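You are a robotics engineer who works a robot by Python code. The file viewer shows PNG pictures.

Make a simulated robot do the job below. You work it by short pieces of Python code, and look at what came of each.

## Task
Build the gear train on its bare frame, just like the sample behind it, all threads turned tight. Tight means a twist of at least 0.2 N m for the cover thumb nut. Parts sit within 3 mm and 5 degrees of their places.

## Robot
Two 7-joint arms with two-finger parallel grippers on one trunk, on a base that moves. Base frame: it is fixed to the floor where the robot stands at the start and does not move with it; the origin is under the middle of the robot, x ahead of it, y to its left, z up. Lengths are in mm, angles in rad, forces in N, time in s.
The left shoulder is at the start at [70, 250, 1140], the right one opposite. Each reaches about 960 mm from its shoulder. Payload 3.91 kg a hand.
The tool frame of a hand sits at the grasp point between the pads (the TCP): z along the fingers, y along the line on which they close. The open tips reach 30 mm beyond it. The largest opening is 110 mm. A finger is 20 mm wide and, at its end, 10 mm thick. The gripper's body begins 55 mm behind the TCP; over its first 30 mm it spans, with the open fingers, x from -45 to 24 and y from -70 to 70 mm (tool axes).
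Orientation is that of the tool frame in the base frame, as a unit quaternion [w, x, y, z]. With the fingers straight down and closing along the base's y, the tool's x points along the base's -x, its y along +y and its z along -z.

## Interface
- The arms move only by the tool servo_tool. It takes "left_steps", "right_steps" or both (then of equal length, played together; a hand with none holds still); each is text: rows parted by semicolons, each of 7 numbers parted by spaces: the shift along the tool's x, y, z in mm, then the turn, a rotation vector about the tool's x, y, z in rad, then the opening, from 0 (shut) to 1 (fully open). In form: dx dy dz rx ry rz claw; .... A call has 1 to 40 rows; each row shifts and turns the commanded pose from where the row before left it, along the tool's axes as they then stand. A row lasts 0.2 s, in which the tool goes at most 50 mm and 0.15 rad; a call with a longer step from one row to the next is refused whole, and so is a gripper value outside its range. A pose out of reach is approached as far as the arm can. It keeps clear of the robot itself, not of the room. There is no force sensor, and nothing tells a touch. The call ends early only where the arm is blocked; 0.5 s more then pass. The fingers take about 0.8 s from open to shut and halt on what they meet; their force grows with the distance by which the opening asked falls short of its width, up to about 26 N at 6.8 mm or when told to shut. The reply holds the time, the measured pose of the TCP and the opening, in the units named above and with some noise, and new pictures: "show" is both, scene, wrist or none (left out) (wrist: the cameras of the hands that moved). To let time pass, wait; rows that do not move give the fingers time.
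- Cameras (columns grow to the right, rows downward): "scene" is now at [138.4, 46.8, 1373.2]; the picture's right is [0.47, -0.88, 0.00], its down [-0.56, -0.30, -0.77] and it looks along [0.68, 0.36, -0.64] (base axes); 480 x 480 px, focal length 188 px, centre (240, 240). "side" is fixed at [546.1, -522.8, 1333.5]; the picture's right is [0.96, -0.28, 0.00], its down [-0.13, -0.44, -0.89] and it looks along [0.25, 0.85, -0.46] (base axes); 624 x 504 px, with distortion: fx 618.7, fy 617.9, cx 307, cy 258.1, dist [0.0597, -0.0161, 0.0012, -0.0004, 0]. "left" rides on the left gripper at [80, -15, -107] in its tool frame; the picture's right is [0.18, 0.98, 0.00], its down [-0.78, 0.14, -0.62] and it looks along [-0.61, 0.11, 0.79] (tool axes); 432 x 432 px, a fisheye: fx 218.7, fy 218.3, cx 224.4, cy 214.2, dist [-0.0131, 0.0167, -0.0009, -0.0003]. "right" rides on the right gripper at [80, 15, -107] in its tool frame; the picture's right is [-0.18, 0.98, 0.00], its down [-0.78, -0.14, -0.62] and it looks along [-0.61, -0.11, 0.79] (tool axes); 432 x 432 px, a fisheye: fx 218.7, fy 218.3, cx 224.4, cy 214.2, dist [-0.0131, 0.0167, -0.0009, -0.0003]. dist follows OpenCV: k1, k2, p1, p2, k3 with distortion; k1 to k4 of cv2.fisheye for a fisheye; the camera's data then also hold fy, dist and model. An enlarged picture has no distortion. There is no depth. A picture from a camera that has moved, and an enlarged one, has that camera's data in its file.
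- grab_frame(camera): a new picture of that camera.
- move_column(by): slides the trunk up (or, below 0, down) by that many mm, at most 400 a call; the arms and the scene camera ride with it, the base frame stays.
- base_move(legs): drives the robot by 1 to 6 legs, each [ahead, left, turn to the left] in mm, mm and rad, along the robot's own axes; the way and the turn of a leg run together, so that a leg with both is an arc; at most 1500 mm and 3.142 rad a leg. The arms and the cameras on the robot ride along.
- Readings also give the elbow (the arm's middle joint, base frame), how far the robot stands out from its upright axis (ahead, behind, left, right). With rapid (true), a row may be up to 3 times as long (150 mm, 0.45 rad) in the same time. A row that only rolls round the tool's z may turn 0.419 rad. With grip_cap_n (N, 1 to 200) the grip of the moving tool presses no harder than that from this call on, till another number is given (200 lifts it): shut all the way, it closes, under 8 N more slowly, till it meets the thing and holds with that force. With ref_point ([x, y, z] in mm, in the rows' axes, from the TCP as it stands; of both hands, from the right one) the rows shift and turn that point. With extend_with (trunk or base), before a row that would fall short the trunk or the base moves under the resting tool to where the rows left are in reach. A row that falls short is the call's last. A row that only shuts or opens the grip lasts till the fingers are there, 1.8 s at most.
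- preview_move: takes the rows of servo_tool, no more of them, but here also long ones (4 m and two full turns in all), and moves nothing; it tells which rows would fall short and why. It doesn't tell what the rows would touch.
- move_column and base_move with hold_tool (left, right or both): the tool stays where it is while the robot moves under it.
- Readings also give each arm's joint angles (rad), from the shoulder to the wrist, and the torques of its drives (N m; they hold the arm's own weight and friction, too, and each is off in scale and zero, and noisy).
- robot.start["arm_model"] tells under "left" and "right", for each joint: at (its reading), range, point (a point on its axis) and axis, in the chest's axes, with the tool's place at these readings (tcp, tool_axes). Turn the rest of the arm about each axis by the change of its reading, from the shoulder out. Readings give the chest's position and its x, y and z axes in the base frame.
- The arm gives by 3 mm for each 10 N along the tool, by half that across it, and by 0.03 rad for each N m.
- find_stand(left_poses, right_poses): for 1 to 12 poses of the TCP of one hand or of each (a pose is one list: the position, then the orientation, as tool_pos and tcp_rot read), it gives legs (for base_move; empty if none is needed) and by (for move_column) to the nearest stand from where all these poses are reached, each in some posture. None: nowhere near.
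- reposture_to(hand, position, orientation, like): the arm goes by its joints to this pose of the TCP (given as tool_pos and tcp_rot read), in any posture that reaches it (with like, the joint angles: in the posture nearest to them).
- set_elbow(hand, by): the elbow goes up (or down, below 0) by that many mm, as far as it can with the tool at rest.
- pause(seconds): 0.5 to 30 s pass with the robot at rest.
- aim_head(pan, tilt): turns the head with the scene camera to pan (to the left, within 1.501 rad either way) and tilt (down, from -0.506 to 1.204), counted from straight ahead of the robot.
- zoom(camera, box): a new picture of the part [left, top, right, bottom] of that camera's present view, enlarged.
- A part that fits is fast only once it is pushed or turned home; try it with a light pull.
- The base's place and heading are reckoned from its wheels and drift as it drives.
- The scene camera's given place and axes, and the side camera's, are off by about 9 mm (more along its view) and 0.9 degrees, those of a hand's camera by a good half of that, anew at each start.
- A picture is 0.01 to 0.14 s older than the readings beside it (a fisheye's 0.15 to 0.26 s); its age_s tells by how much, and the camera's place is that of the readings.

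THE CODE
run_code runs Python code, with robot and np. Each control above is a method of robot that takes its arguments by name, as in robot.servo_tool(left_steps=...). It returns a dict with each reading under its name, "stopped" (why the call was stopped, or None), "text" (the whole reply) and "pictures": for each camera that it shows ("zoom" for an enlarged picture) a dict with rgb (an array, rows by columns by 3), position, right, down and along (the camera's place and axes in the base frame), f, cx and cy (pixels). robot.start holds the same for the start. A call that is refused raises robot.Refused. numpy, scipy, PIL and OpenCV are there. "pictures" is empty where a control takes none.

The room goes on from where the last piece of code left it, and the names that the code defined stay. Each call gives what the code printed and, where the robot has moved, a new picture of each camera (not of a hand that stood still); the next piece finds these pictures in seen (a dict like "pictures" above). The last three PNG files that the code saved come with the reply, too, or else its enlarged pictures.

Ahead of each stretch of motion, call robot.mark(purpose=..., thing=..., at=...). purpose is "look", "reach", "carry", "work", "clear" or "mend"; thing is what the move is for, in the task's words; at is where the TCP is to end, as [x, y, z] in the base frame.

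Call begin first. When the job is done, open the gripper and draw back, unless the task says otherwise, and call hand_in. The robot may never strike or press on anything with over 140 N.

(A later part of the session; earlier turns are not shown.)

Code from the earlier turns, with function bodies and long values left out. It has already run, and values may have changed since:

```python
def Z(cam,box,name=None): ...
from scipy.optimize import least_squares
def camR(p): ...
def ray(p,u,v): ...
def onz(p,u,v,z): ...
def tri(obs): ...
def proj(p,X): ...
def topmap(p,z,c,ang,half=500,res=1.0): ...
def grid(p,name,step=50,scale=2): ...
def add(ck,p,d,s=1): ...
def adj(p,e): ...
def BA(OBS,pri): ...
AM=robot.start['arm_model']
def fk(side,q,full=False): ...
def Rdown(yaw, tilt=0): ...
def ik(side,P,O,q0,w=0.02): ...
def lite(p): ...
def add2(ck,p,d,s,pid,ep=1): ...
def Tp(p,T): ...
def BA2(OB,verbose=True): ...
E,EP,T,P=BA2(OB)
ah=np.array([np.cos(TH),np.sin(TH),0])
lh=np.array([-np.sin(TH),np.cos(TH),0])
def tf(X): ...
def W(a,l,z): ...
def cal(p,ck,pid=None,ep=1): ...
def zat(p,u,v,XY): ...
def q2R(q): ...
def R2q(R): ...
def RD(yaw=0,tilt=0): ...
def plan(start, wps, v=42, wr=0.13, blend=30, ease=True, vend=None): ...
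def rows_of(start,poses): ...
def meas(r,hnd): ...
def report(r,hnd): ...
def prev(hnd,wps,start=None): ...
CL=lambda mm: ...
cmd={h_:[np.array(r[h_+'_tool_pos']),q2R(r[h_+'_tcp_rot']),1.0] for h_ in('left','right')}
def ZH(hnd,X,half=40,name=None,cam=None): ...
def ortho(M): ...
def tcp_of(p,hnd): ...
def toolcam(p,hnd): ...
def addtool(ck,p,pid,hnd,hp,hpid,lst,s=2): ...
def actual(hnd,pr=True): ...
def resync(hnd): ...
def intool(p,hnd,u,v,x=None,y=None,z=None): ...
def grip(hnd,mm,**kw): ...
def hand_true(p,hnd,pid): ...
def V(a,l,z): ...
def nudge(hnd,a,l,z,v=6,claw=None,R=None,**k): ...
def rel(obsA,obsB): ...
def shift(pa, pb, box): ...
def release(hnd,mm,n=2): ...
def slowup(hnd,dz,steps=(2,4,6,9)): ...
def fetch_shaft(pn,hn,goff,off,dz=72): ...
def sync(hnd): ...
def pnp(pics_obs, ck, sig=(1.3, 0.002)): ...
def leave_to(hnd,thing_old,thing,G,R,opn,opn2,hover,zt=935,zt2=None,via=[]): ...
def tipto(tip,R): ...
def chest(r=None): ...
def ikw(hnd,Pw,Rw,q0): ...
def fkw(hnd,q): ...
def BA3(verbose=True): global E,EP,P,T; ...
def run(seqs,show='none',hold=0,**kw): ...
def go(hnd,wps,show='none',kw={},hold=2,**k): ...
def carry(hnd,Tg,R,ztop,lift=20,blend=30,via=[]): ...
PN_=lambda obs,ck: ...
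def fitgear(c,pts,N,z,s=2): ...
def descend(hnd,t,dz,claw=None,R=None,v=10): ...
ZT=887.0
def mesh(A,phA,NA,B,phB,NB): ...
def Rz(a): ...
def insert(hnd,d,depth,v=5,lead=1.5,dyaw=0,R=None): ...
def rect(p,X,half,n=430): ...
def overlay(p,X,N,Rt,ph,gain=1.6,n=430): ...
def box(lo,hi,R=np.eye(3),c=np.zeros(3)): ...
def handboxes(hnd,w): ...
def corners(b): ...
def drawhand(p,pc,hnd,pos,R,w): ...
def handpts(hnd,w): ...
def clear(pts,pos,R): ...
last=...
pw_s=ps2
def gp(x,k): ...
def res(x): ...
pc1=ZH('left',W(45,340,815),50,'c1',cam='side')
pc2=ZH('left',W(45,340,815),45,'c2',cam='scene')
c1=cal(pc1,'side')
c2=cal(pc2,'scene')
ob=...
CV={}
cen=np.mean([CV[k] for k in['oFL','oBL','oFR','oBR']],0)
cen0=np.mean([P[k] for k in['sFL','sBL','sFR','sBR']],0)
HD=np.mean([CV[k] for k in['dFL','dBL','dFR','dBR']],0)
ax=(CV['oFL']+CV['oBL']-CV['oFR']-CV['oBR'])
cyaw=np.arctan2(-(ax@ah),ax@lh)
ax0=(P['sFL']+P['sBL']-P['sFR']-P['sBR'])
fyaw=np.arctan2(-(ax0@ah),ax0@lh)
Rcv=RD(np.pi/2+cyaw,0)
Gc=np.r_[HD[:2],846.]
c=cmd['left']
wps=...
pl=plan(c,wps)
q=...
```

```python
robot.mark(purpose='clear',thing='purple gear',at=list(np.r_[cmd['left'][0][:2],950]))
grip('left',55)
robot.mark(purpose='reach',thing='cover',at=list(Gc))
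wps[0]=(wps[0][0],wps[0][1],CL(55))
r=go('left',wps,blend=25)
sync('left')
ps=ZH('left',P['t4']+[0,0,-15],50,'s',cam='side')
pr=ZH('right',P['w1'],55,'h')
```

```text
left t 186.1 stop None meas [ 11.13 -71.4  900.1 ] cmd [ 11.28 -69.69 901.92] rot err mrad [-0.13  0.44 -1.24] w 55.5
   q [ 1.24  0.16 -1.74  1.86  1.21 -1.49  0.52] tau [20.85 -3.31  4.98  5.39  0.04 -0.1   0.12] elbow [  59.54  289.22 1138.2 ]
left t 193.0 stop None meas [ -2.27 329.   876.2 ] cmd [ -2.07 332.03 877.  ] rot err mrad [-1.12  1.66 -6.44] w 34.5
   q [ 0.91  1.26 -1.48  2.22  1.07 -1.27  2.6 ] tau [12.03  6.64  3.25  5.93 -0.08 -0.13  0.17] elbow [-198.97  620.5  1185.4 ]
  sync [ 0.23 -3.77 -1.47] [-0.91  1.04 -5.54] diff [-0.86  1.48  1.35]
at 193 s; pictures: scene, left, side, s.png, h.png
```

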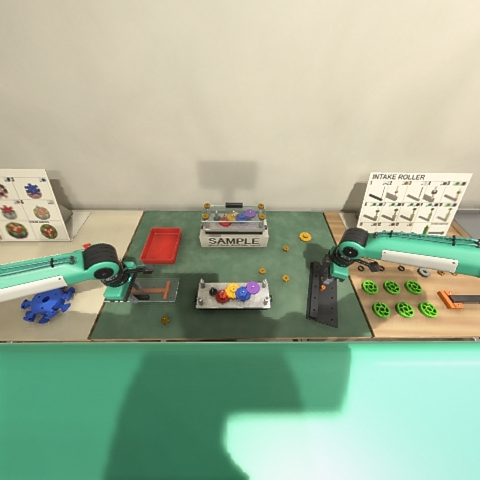

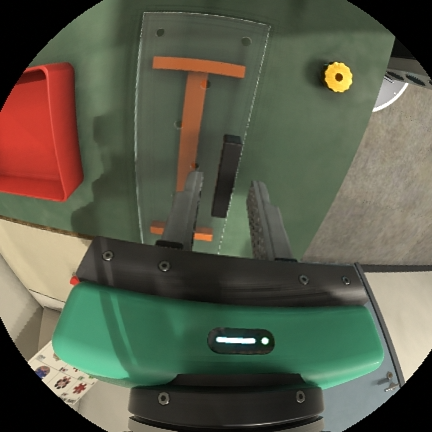

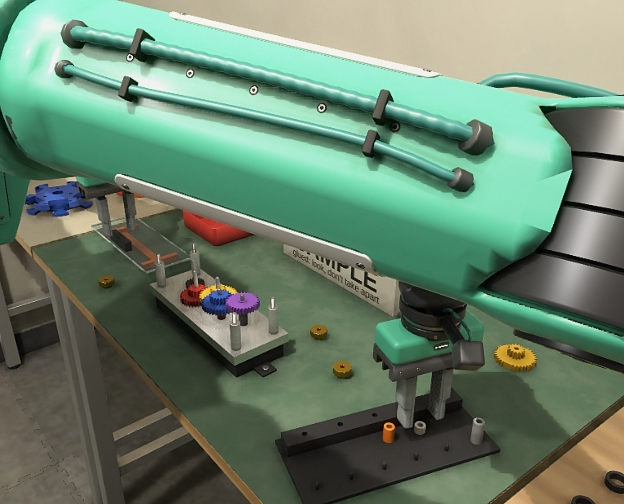

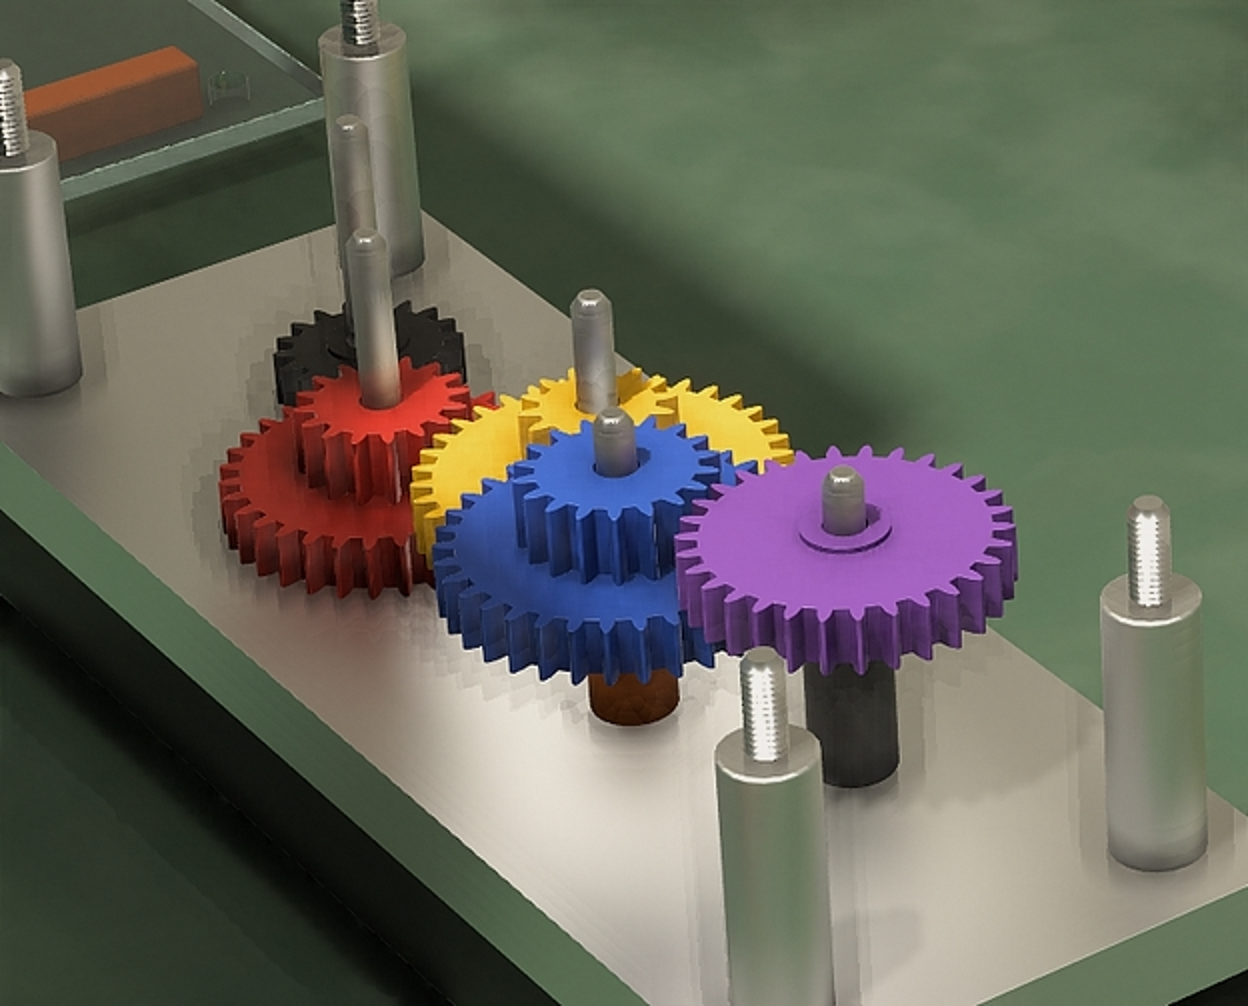

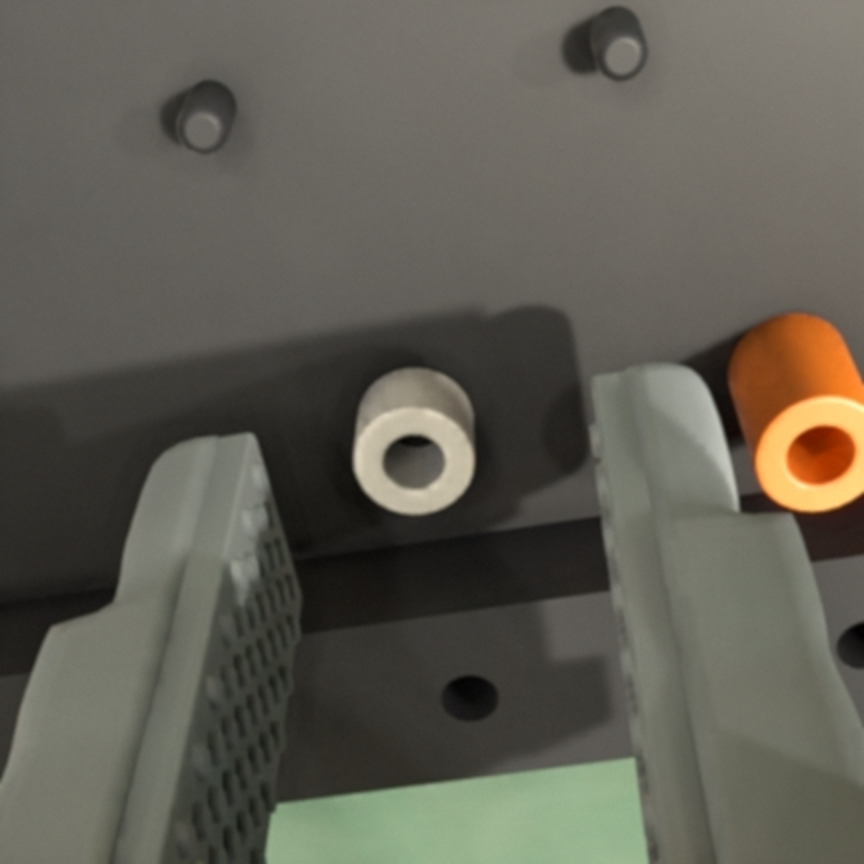

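```python
sync('right')
for z in (42,44,46): 
    t=intool(pr,'right',414.5/2,461/2,z=z);print(t,np.linalg.norm(intool(pr,'right',353.5/2,461/2,z=z)-intool(pr,'right',475.5/2,461/2,z=z)))
ps2=ZH('right',P['w1']+[0,0,5],42,'s2',cam='side')
X,er=tri([(cal(pr,'right'),414.5/2,461/2),(cal(pw_s,'side'),629.5/2,534.5/2)]);print(tf(X),er,tf(cmd['right'][0]))
print(tf(onz(cal(pw_s,'side'),629.5/2,534.5/2,815)),tf(onz(cal(pw_s,'side'),260.5/2,554.5/2,825.2)))
```

```text
sync [1.74 0.26 0.84] [-0.34  0.82 -0.52] diff [-0.08  0.41  0.83]
[-2.15 -3.22 42.  ] 12.847995548137451
[-3.22 -3.49 44.  ] 13.022792695143321
[-4.3  -3.75 46.  ] 13.197589842149188
[  73.95 -348.72  814.66] [0.4 0.4] [  69.49 -351.69  860.19]
[  73.64 -348.49  815.  ] [  34.36 -335.23  825.2 ]
at 193 s; pictures: s2.png
```

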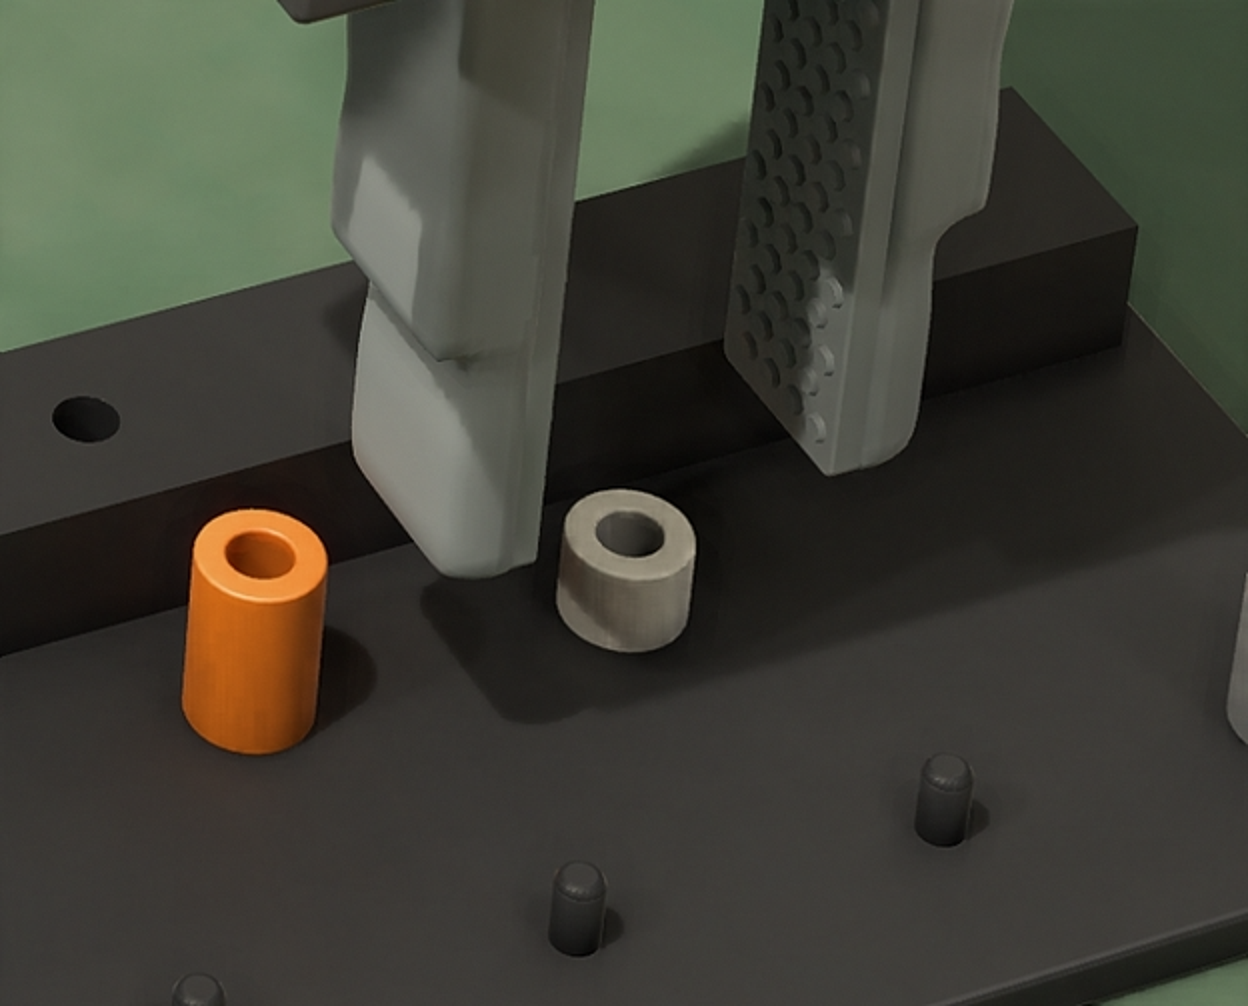

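```python
robot.mark(purpose='reach',thing='white spacer',at=list(np.r_[X[:2],837]))
r=descend('right',[-3.7,-3.6,0],22.5,claw=24,R=RD(1.277,0))
r=grip('right',0)
ph=ZH('right',P['w1'],45,'h');ps2=ZH('right',P['w1']+[0,0,5],42,'s2',cam='side')
```

```text
right t 194.4 stop None meas [  74.16 -349.9   837.2 ] cmd [  74.02 -349.22  837.69] rot err mrad [2.73 3.54 4.06] w 23.7
   q [ 1.29  1.1  -1.91  1.94  1.2  -1.08 -0.33] tau [21.77  4.6   8.22  3.1  -0.32  0.12 -0.19] elbow [-130.74 -602.83 1207.5 ]
right t 194.9 stop None meas [  74.18 -349.59  837.4 ] cmd [  74.02 -349.22  837.69] rot err mrad [-6.21  3.66  4.06] w 11.9
   q [ 1.29  1.1  -1.91  1.94  1.2  -1.09 -0.33] tau [22.04  3.17  8.63  4.13 -0.33  0.01 -0.05] elbow [-130.22 -598.52 1207.6 ]
at 195 s; pictures: scene, right, side, h.png, s2.png
```

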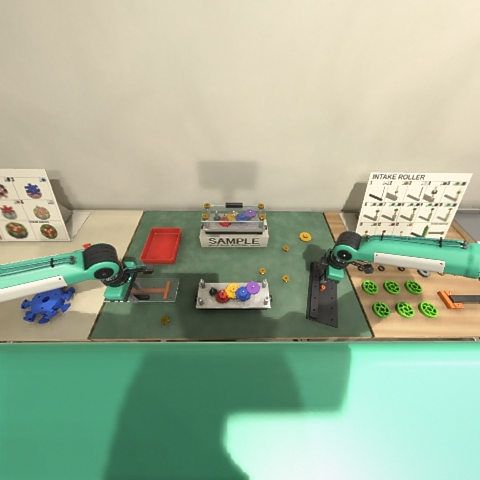

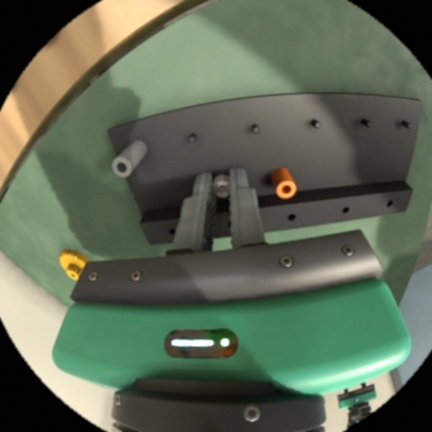

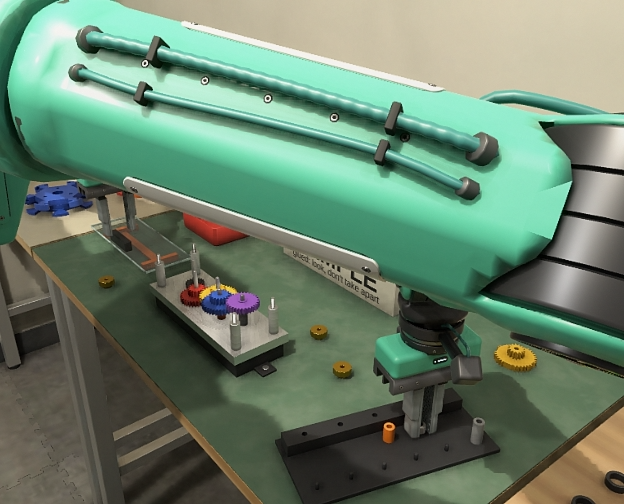

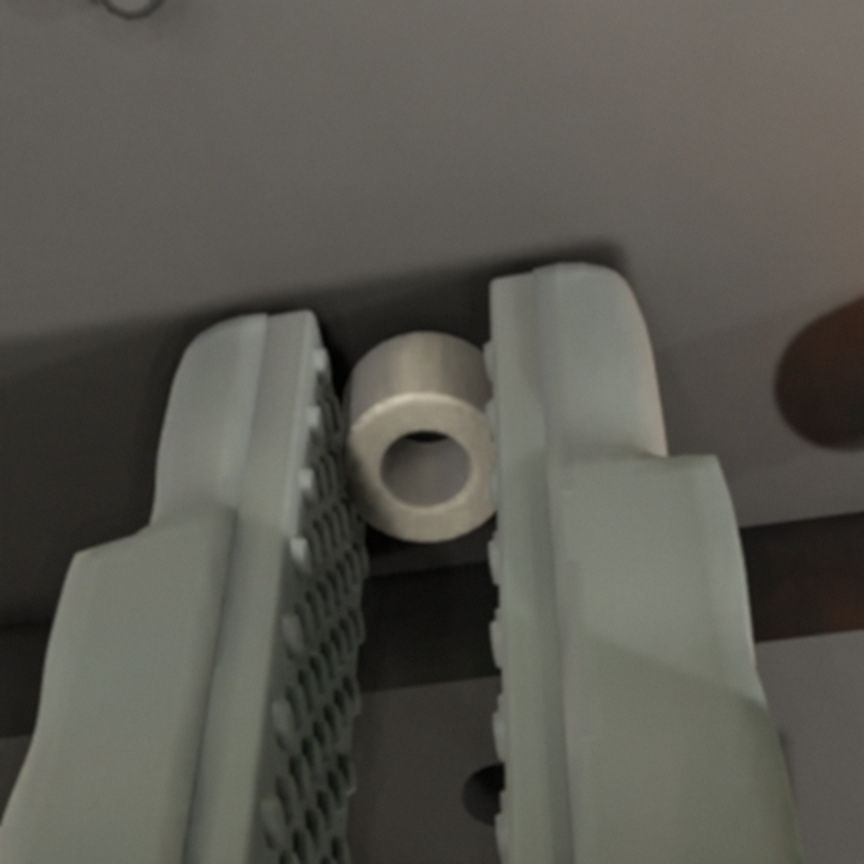

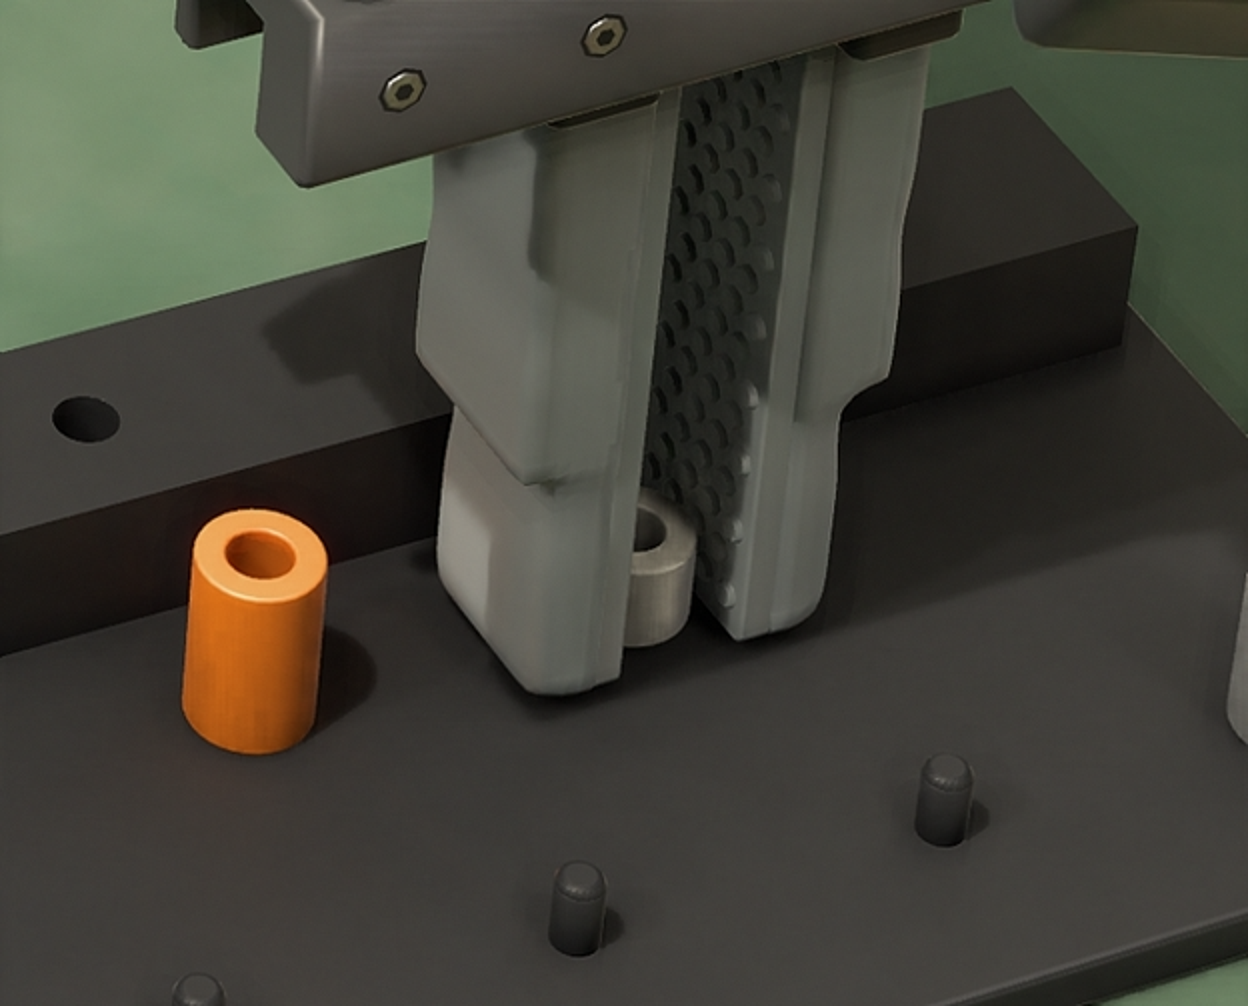

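```python
bt=intool(ph,'right',426/2,468/2,z=22);print(bt)
R3=RD(0.6,0)
Tg=np.r_[P['t3'][:2]-(R3@np.r_[bt[:2],0])[:2],ZT+42]+V(-0.5,-2,0)
robot.mark(purpose='carry',thing='white spacer',at=list(np.r_[Tg[:2],901]))
s_=slowup('right',20,(3,7,10));p0=s_[-1][0]
s_+=plan(s_[-1],[(np.r_[p0[:2],915],cmd['right'][1],0),(W(30,-140,950),RD(0.85,0),0),(np.r_[Tg[:2],948],R3,0),(Tg,R3,0)],blend=35)
r=run({'right':s_},hold=2)
sync('right')
ph=ZH('right',P['t3']+[0,0,5],85,'h');ps=ZH('right',P['t3']+[0,0,5],42,'s',cam='side')
for k in ['t1','t2','t3','t4','t5','sFL','sBL','sFR','sBR']: print(k,np.round(2*proj(cal(ph,'right'),P[k])),np.round(2*proj(cal(ps,'side'),P[k])))
```

```text
[-0.31  0.13 22.  ]
right t 199.2 stop None meas [  7.07  -5.18 925.  ] cmd [  8.3   -2.78 929.  ] rot err mrad [-2.21  1.76  7.66] w 11.9
   q [ 1.29  0.35 -1.73  2.06  1.22 -1.47  1.14] tau [26.83 -0.27  8.49  4.51 -0.29 -0.03 -0.14] elbow [  50.2  -373.02 1159.7 ]
  sync [-1.96 -1.28 -3.43] [-0.21  0.96  9.05] diff [ 1.46 -2.24 -1.15]
t1 [765. 582.] [341. 333.]
t2 [658. 448.] [363. 468.]
t3 [432. 449.] [625. 538.]
t4 [282. 295.] [658. 680.]
t5 [ 52. 300.] [919. 748.]
sFL [1091.  515.] [-73. 267.]
sBL [854. 739.] [348. 138.]
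sFR [-297. -146.] [830. 969.]
sBR [-285.  328.] [1292.  790.]
at 199 s; pictures: scene, right, side, h.png, s.png
```

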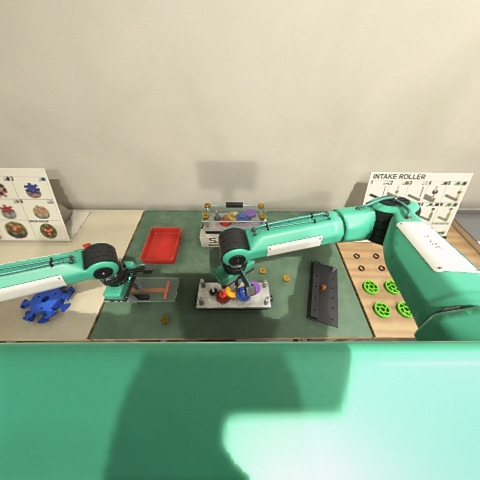

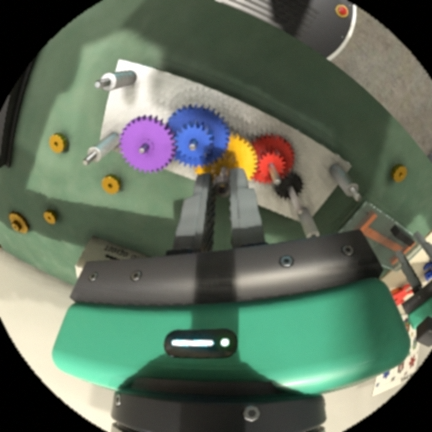

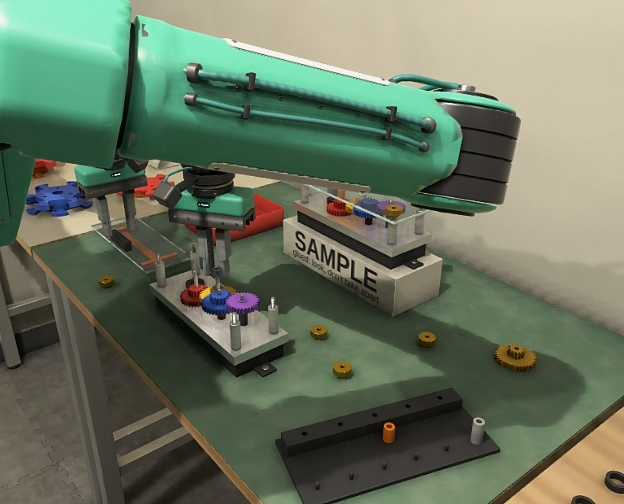

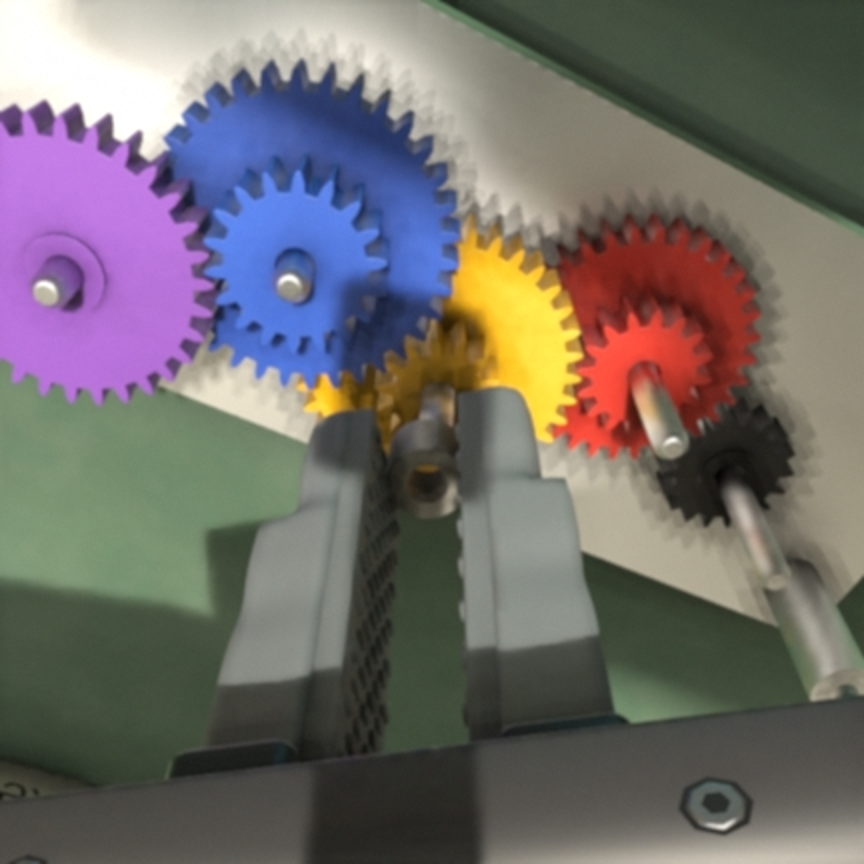

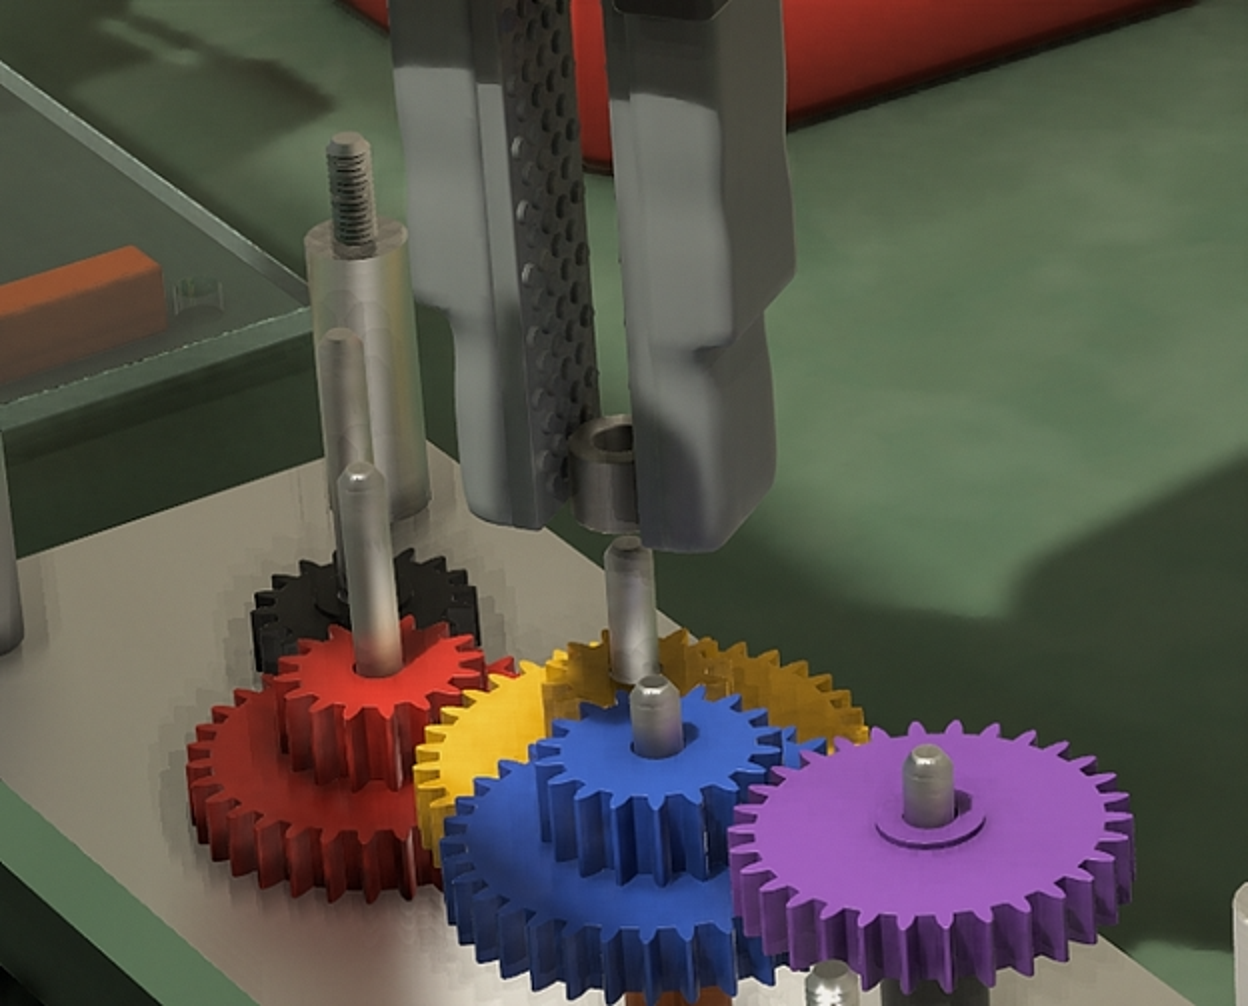

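```python
def joint(ph,hnd,ps,ho,so,sig=(2.0,.003),ps_=0.5):
    cs=cal(ps,'side');ks=[k for k in set(ho)|set(so) if k[0]=='t']
    def X_(x,k):
        if k in ks: i=6+2*ks.index(k);return P[k]+V(x[i],x[i+1],0)
        return P[k]
    def r(x):
        ch=adj(ph,E[hnd]+x[:6]);o=[(proj(ch,X_(x,k))-np.array(v)/2)/0.7 for k,v in ho.items()]+[(proj(cs,X_(x,k))-np.array(v)/2)/0.7 for k,v in so.items()]
        return np.r_[np.ravel(o),x[:3]/sig[0],x[3:6]/sig[1],x[6:]/ps_]
    s=least_squares(r,np.zeros(6+2*len(ks)),x_scale=[1,1,1,.002,.002,.002]+[1]*(2*len(ks)))
    print('  e',s.x[:3],s.x[3:6]*1000,'rms',np.sqrt(np.mean(s.fun**2)))
    T_={k:X_(s.x,k) for k in ks};print({k:np.round(tf(v)[:2],1).tolist() for k,v in sorted(T_.items())})
    return adj(ph,E[hnd]+s.x[:6]),cs,T_
ch,cs,T_=joint(ph,'right',ps,{'t2':(672,446),'t4':(290,287),'t5':(46,291),'t1':(776,582)},{'t1':(342,334),'t2':(361,468),'t3':(626,541),'t4':(654,680),'t5':(927,751)})
X,err=tri([(ch,426/2,485/2),(cs,621/2,438/2)]);print(tf(X),err,'d',tf(X)-tf(T_['t3']))
ct=adj(toolcam(ph,'right'),E['right']);Xh=np.array(ch['position'])+camR(ch).T@camR(ct)@(intool(ph,'right',426/2,485/2,z=22)-ct['position']);print(tf(Xh)-tf(T_['t3']))
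for z in (901,902,903,904): print(z,tf(onz(cs,621/2,438/2,z))-tf(T_['t3']),tf(onz(ch,426/2,485/2,z))-tf(T_['t3']))
```

```text
e [-1.25  0.17  3.01] [-0.14  0.06  2.31] rms 0.5821575710635635
{'t1': [8.9, 69.7], 't2': [-7.7, 35.2], 't3': [8.8, -1.0], 't4': [-6.5, -32.8], 't5': [9.8, -66.6]}
[  8.    -3.21 902.54] [0.1 0.1] d [-0.8  -2.22 15.55]
[-0.31 -2.06 14.88]
901 [ 0.5   0.27 14.01] [ 0.19 -1.85 14.01]
902 [-0.43 -1.38 15.01] [-0.38 -2.1  15.01]
903 [-1.35 -3.02 16.01] [-0.96 -2.34 16.01]
904 [-2.27 -4.66 17.01] [-1.53 -2.59 17.01]
at 199 s; pictures: none, as the robot has not moved
```

```python
for k in T_: P[k]=T_[k]
r=insert('right',(-0.65,-2.1,5.4),9,v=4,lead=2.0)
ph=ZH('right',P['t3'],40,'h');ps=ZH('right',P['t3']+[0,0,-5],36,'s',cam='side')
print(2*proj(cal(ps,'side'),np.r_[P['t3'][:2],888]))
```

```text
right t 200.7 stop None meas [  8.8   -2.42 911.  ] cmd [  6.99  -1.96 911.17] rot err mrad [-2.01  0.8  -1.39] w 11.9
   q [ 1.27  0.34 -1.75  2.03  1.19 -1.46  1.13] tau [27.61 -0.95  9.44  5.5  -0.37  0.    0.05] elbow [  45.83 -367.75 1153.5 ]
[618.79 452.58]
at 201 s; pictures: scene, right, side, h.png, s.png
```

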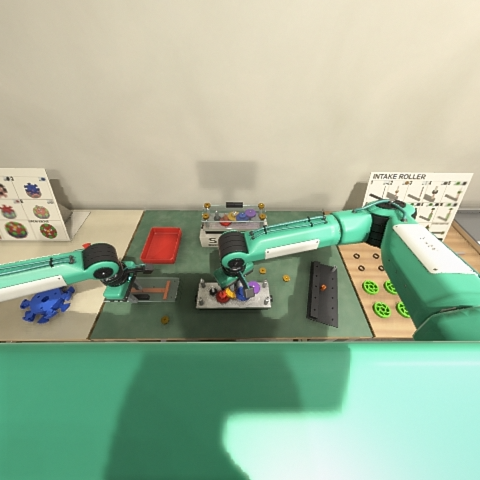

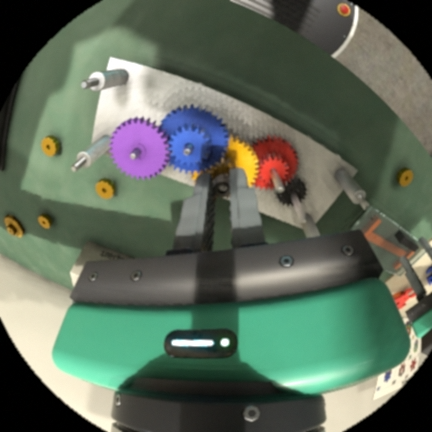

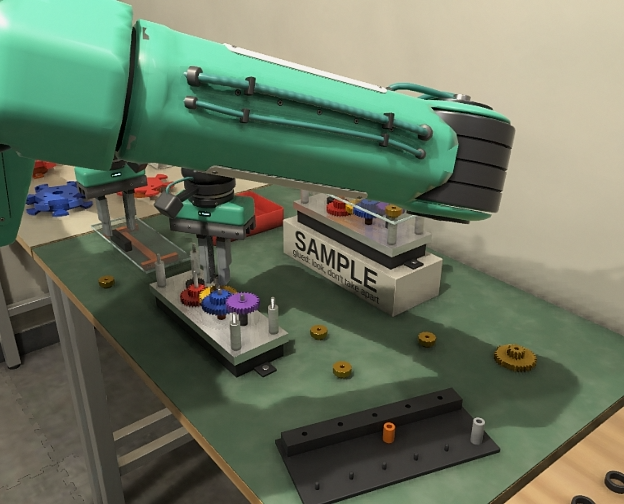

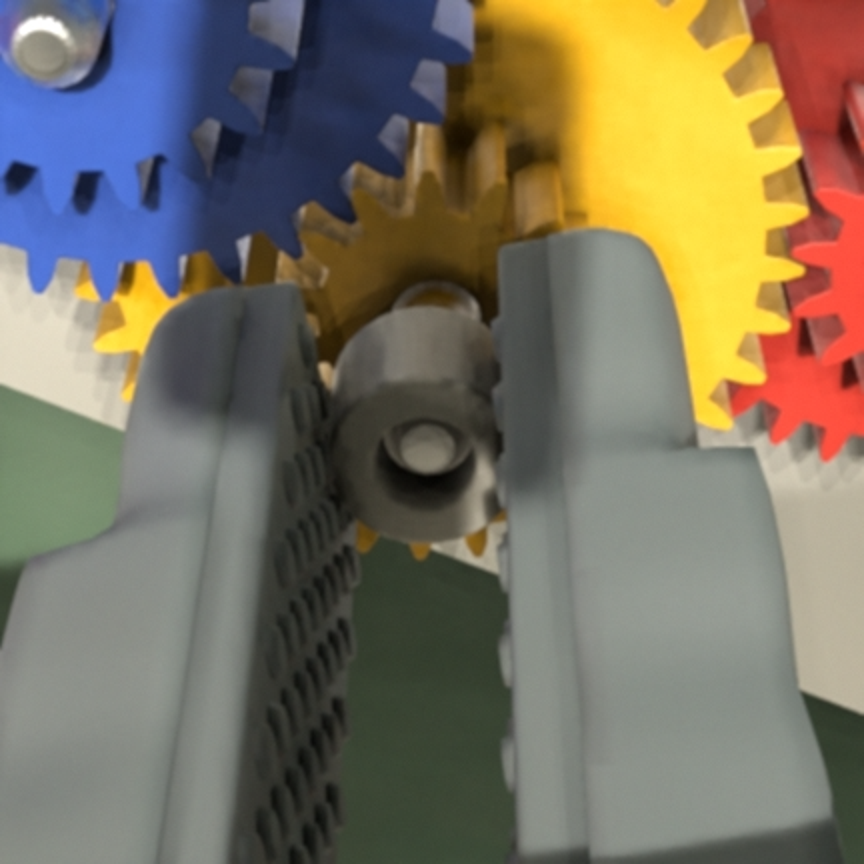

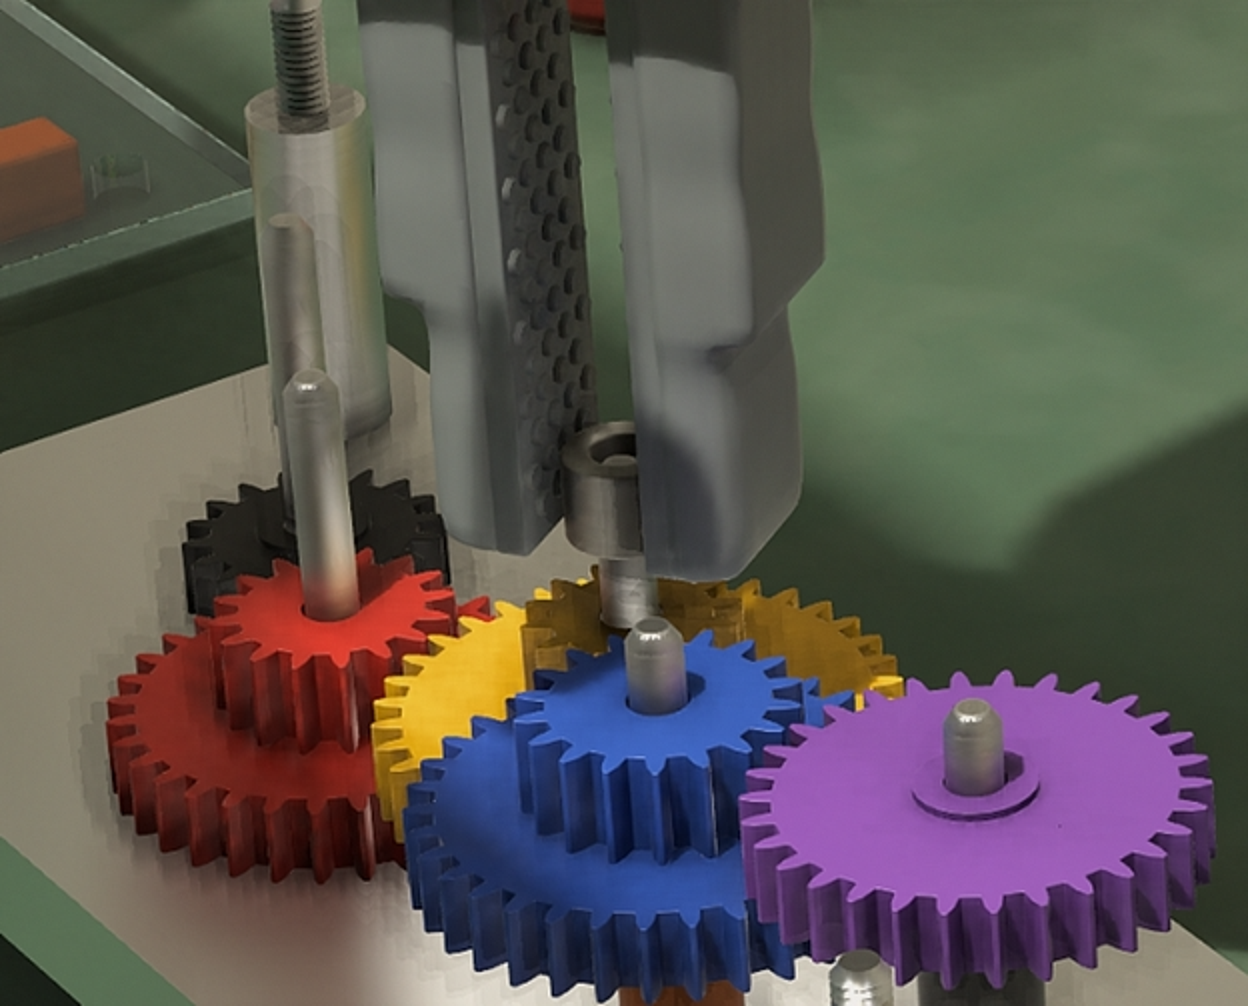

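```python
r=nudge('right',0,0,-9.7,v=4,hold=0)
P['o2']=W(34.4,-335.2,825.2)
G=np.r_[P['o2'][:2],840]+V(2,1,0)
leave_to('right','white spacer','orange spacer',G,RD(1.277,0),21,28,28,zt=920,zt2=910,via=[(W(20,-150,942),RD(0.9,0),CL(25))])
ph=ZH('right',P['o2'],55,'h');ps=ZH('right',P['t3']+[0,0,-15],42,'s',cam='side');ps2=ZH('right',P['o2']+[0,0,5],42,'s2',cam='side')
```

```text
right t 201.7 stop None meas [  8.42  -0.12 902.1 ] cmd [  6.99  -1.96 901.47] rot err mrad [-2.01  0.8  -1.39] w 11.9
   q [ 1.26  0.33 -1.76  2.02  1.18 -1.45  1.13] tau [27.07 -0.73  9.04  4.44 -0.35  0.11 -0.23] elbow [  46.22 -364.57 1143.5 ]
right t 202.3 stop None meas [  7.17   0.8  901.1 ] cmd [  6.99  -1.96 901.47] rot err mrad [ -2.01   0.79 -11.28] w 21.1
   q [ 1.26  0.33 -1.76  2.02  1.18 -1.45  1.13] tau [26.75 -0.24  8.59  5.41 -0.17 -0.04 -0.21] elbow [  45.52 -364.72 1147.6 ]
right t 206.2 stop None meas [  35.66 -335.24  869.3 ] cmd [  36.4 -334.2  868. ] rot err mrad [-2.73 -3.54 -5.89] w 26.8
   q [ 1.33  1.17 -1.92  2.11  1.17 -1.15 -0.23] tau [19.31  3.59  7.48  4.49 -0.3  -0.07 -0.06] elbow [-150.56 -613.82 1223.8 ]
  sync [-0.82 -1.26  2.26] [-2.68 -3.14 -5.83] diff [ 0.15  0.45 -1.91]
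at 206 s; pictures: scene, right, side, h.png, s.png, s2.png
```

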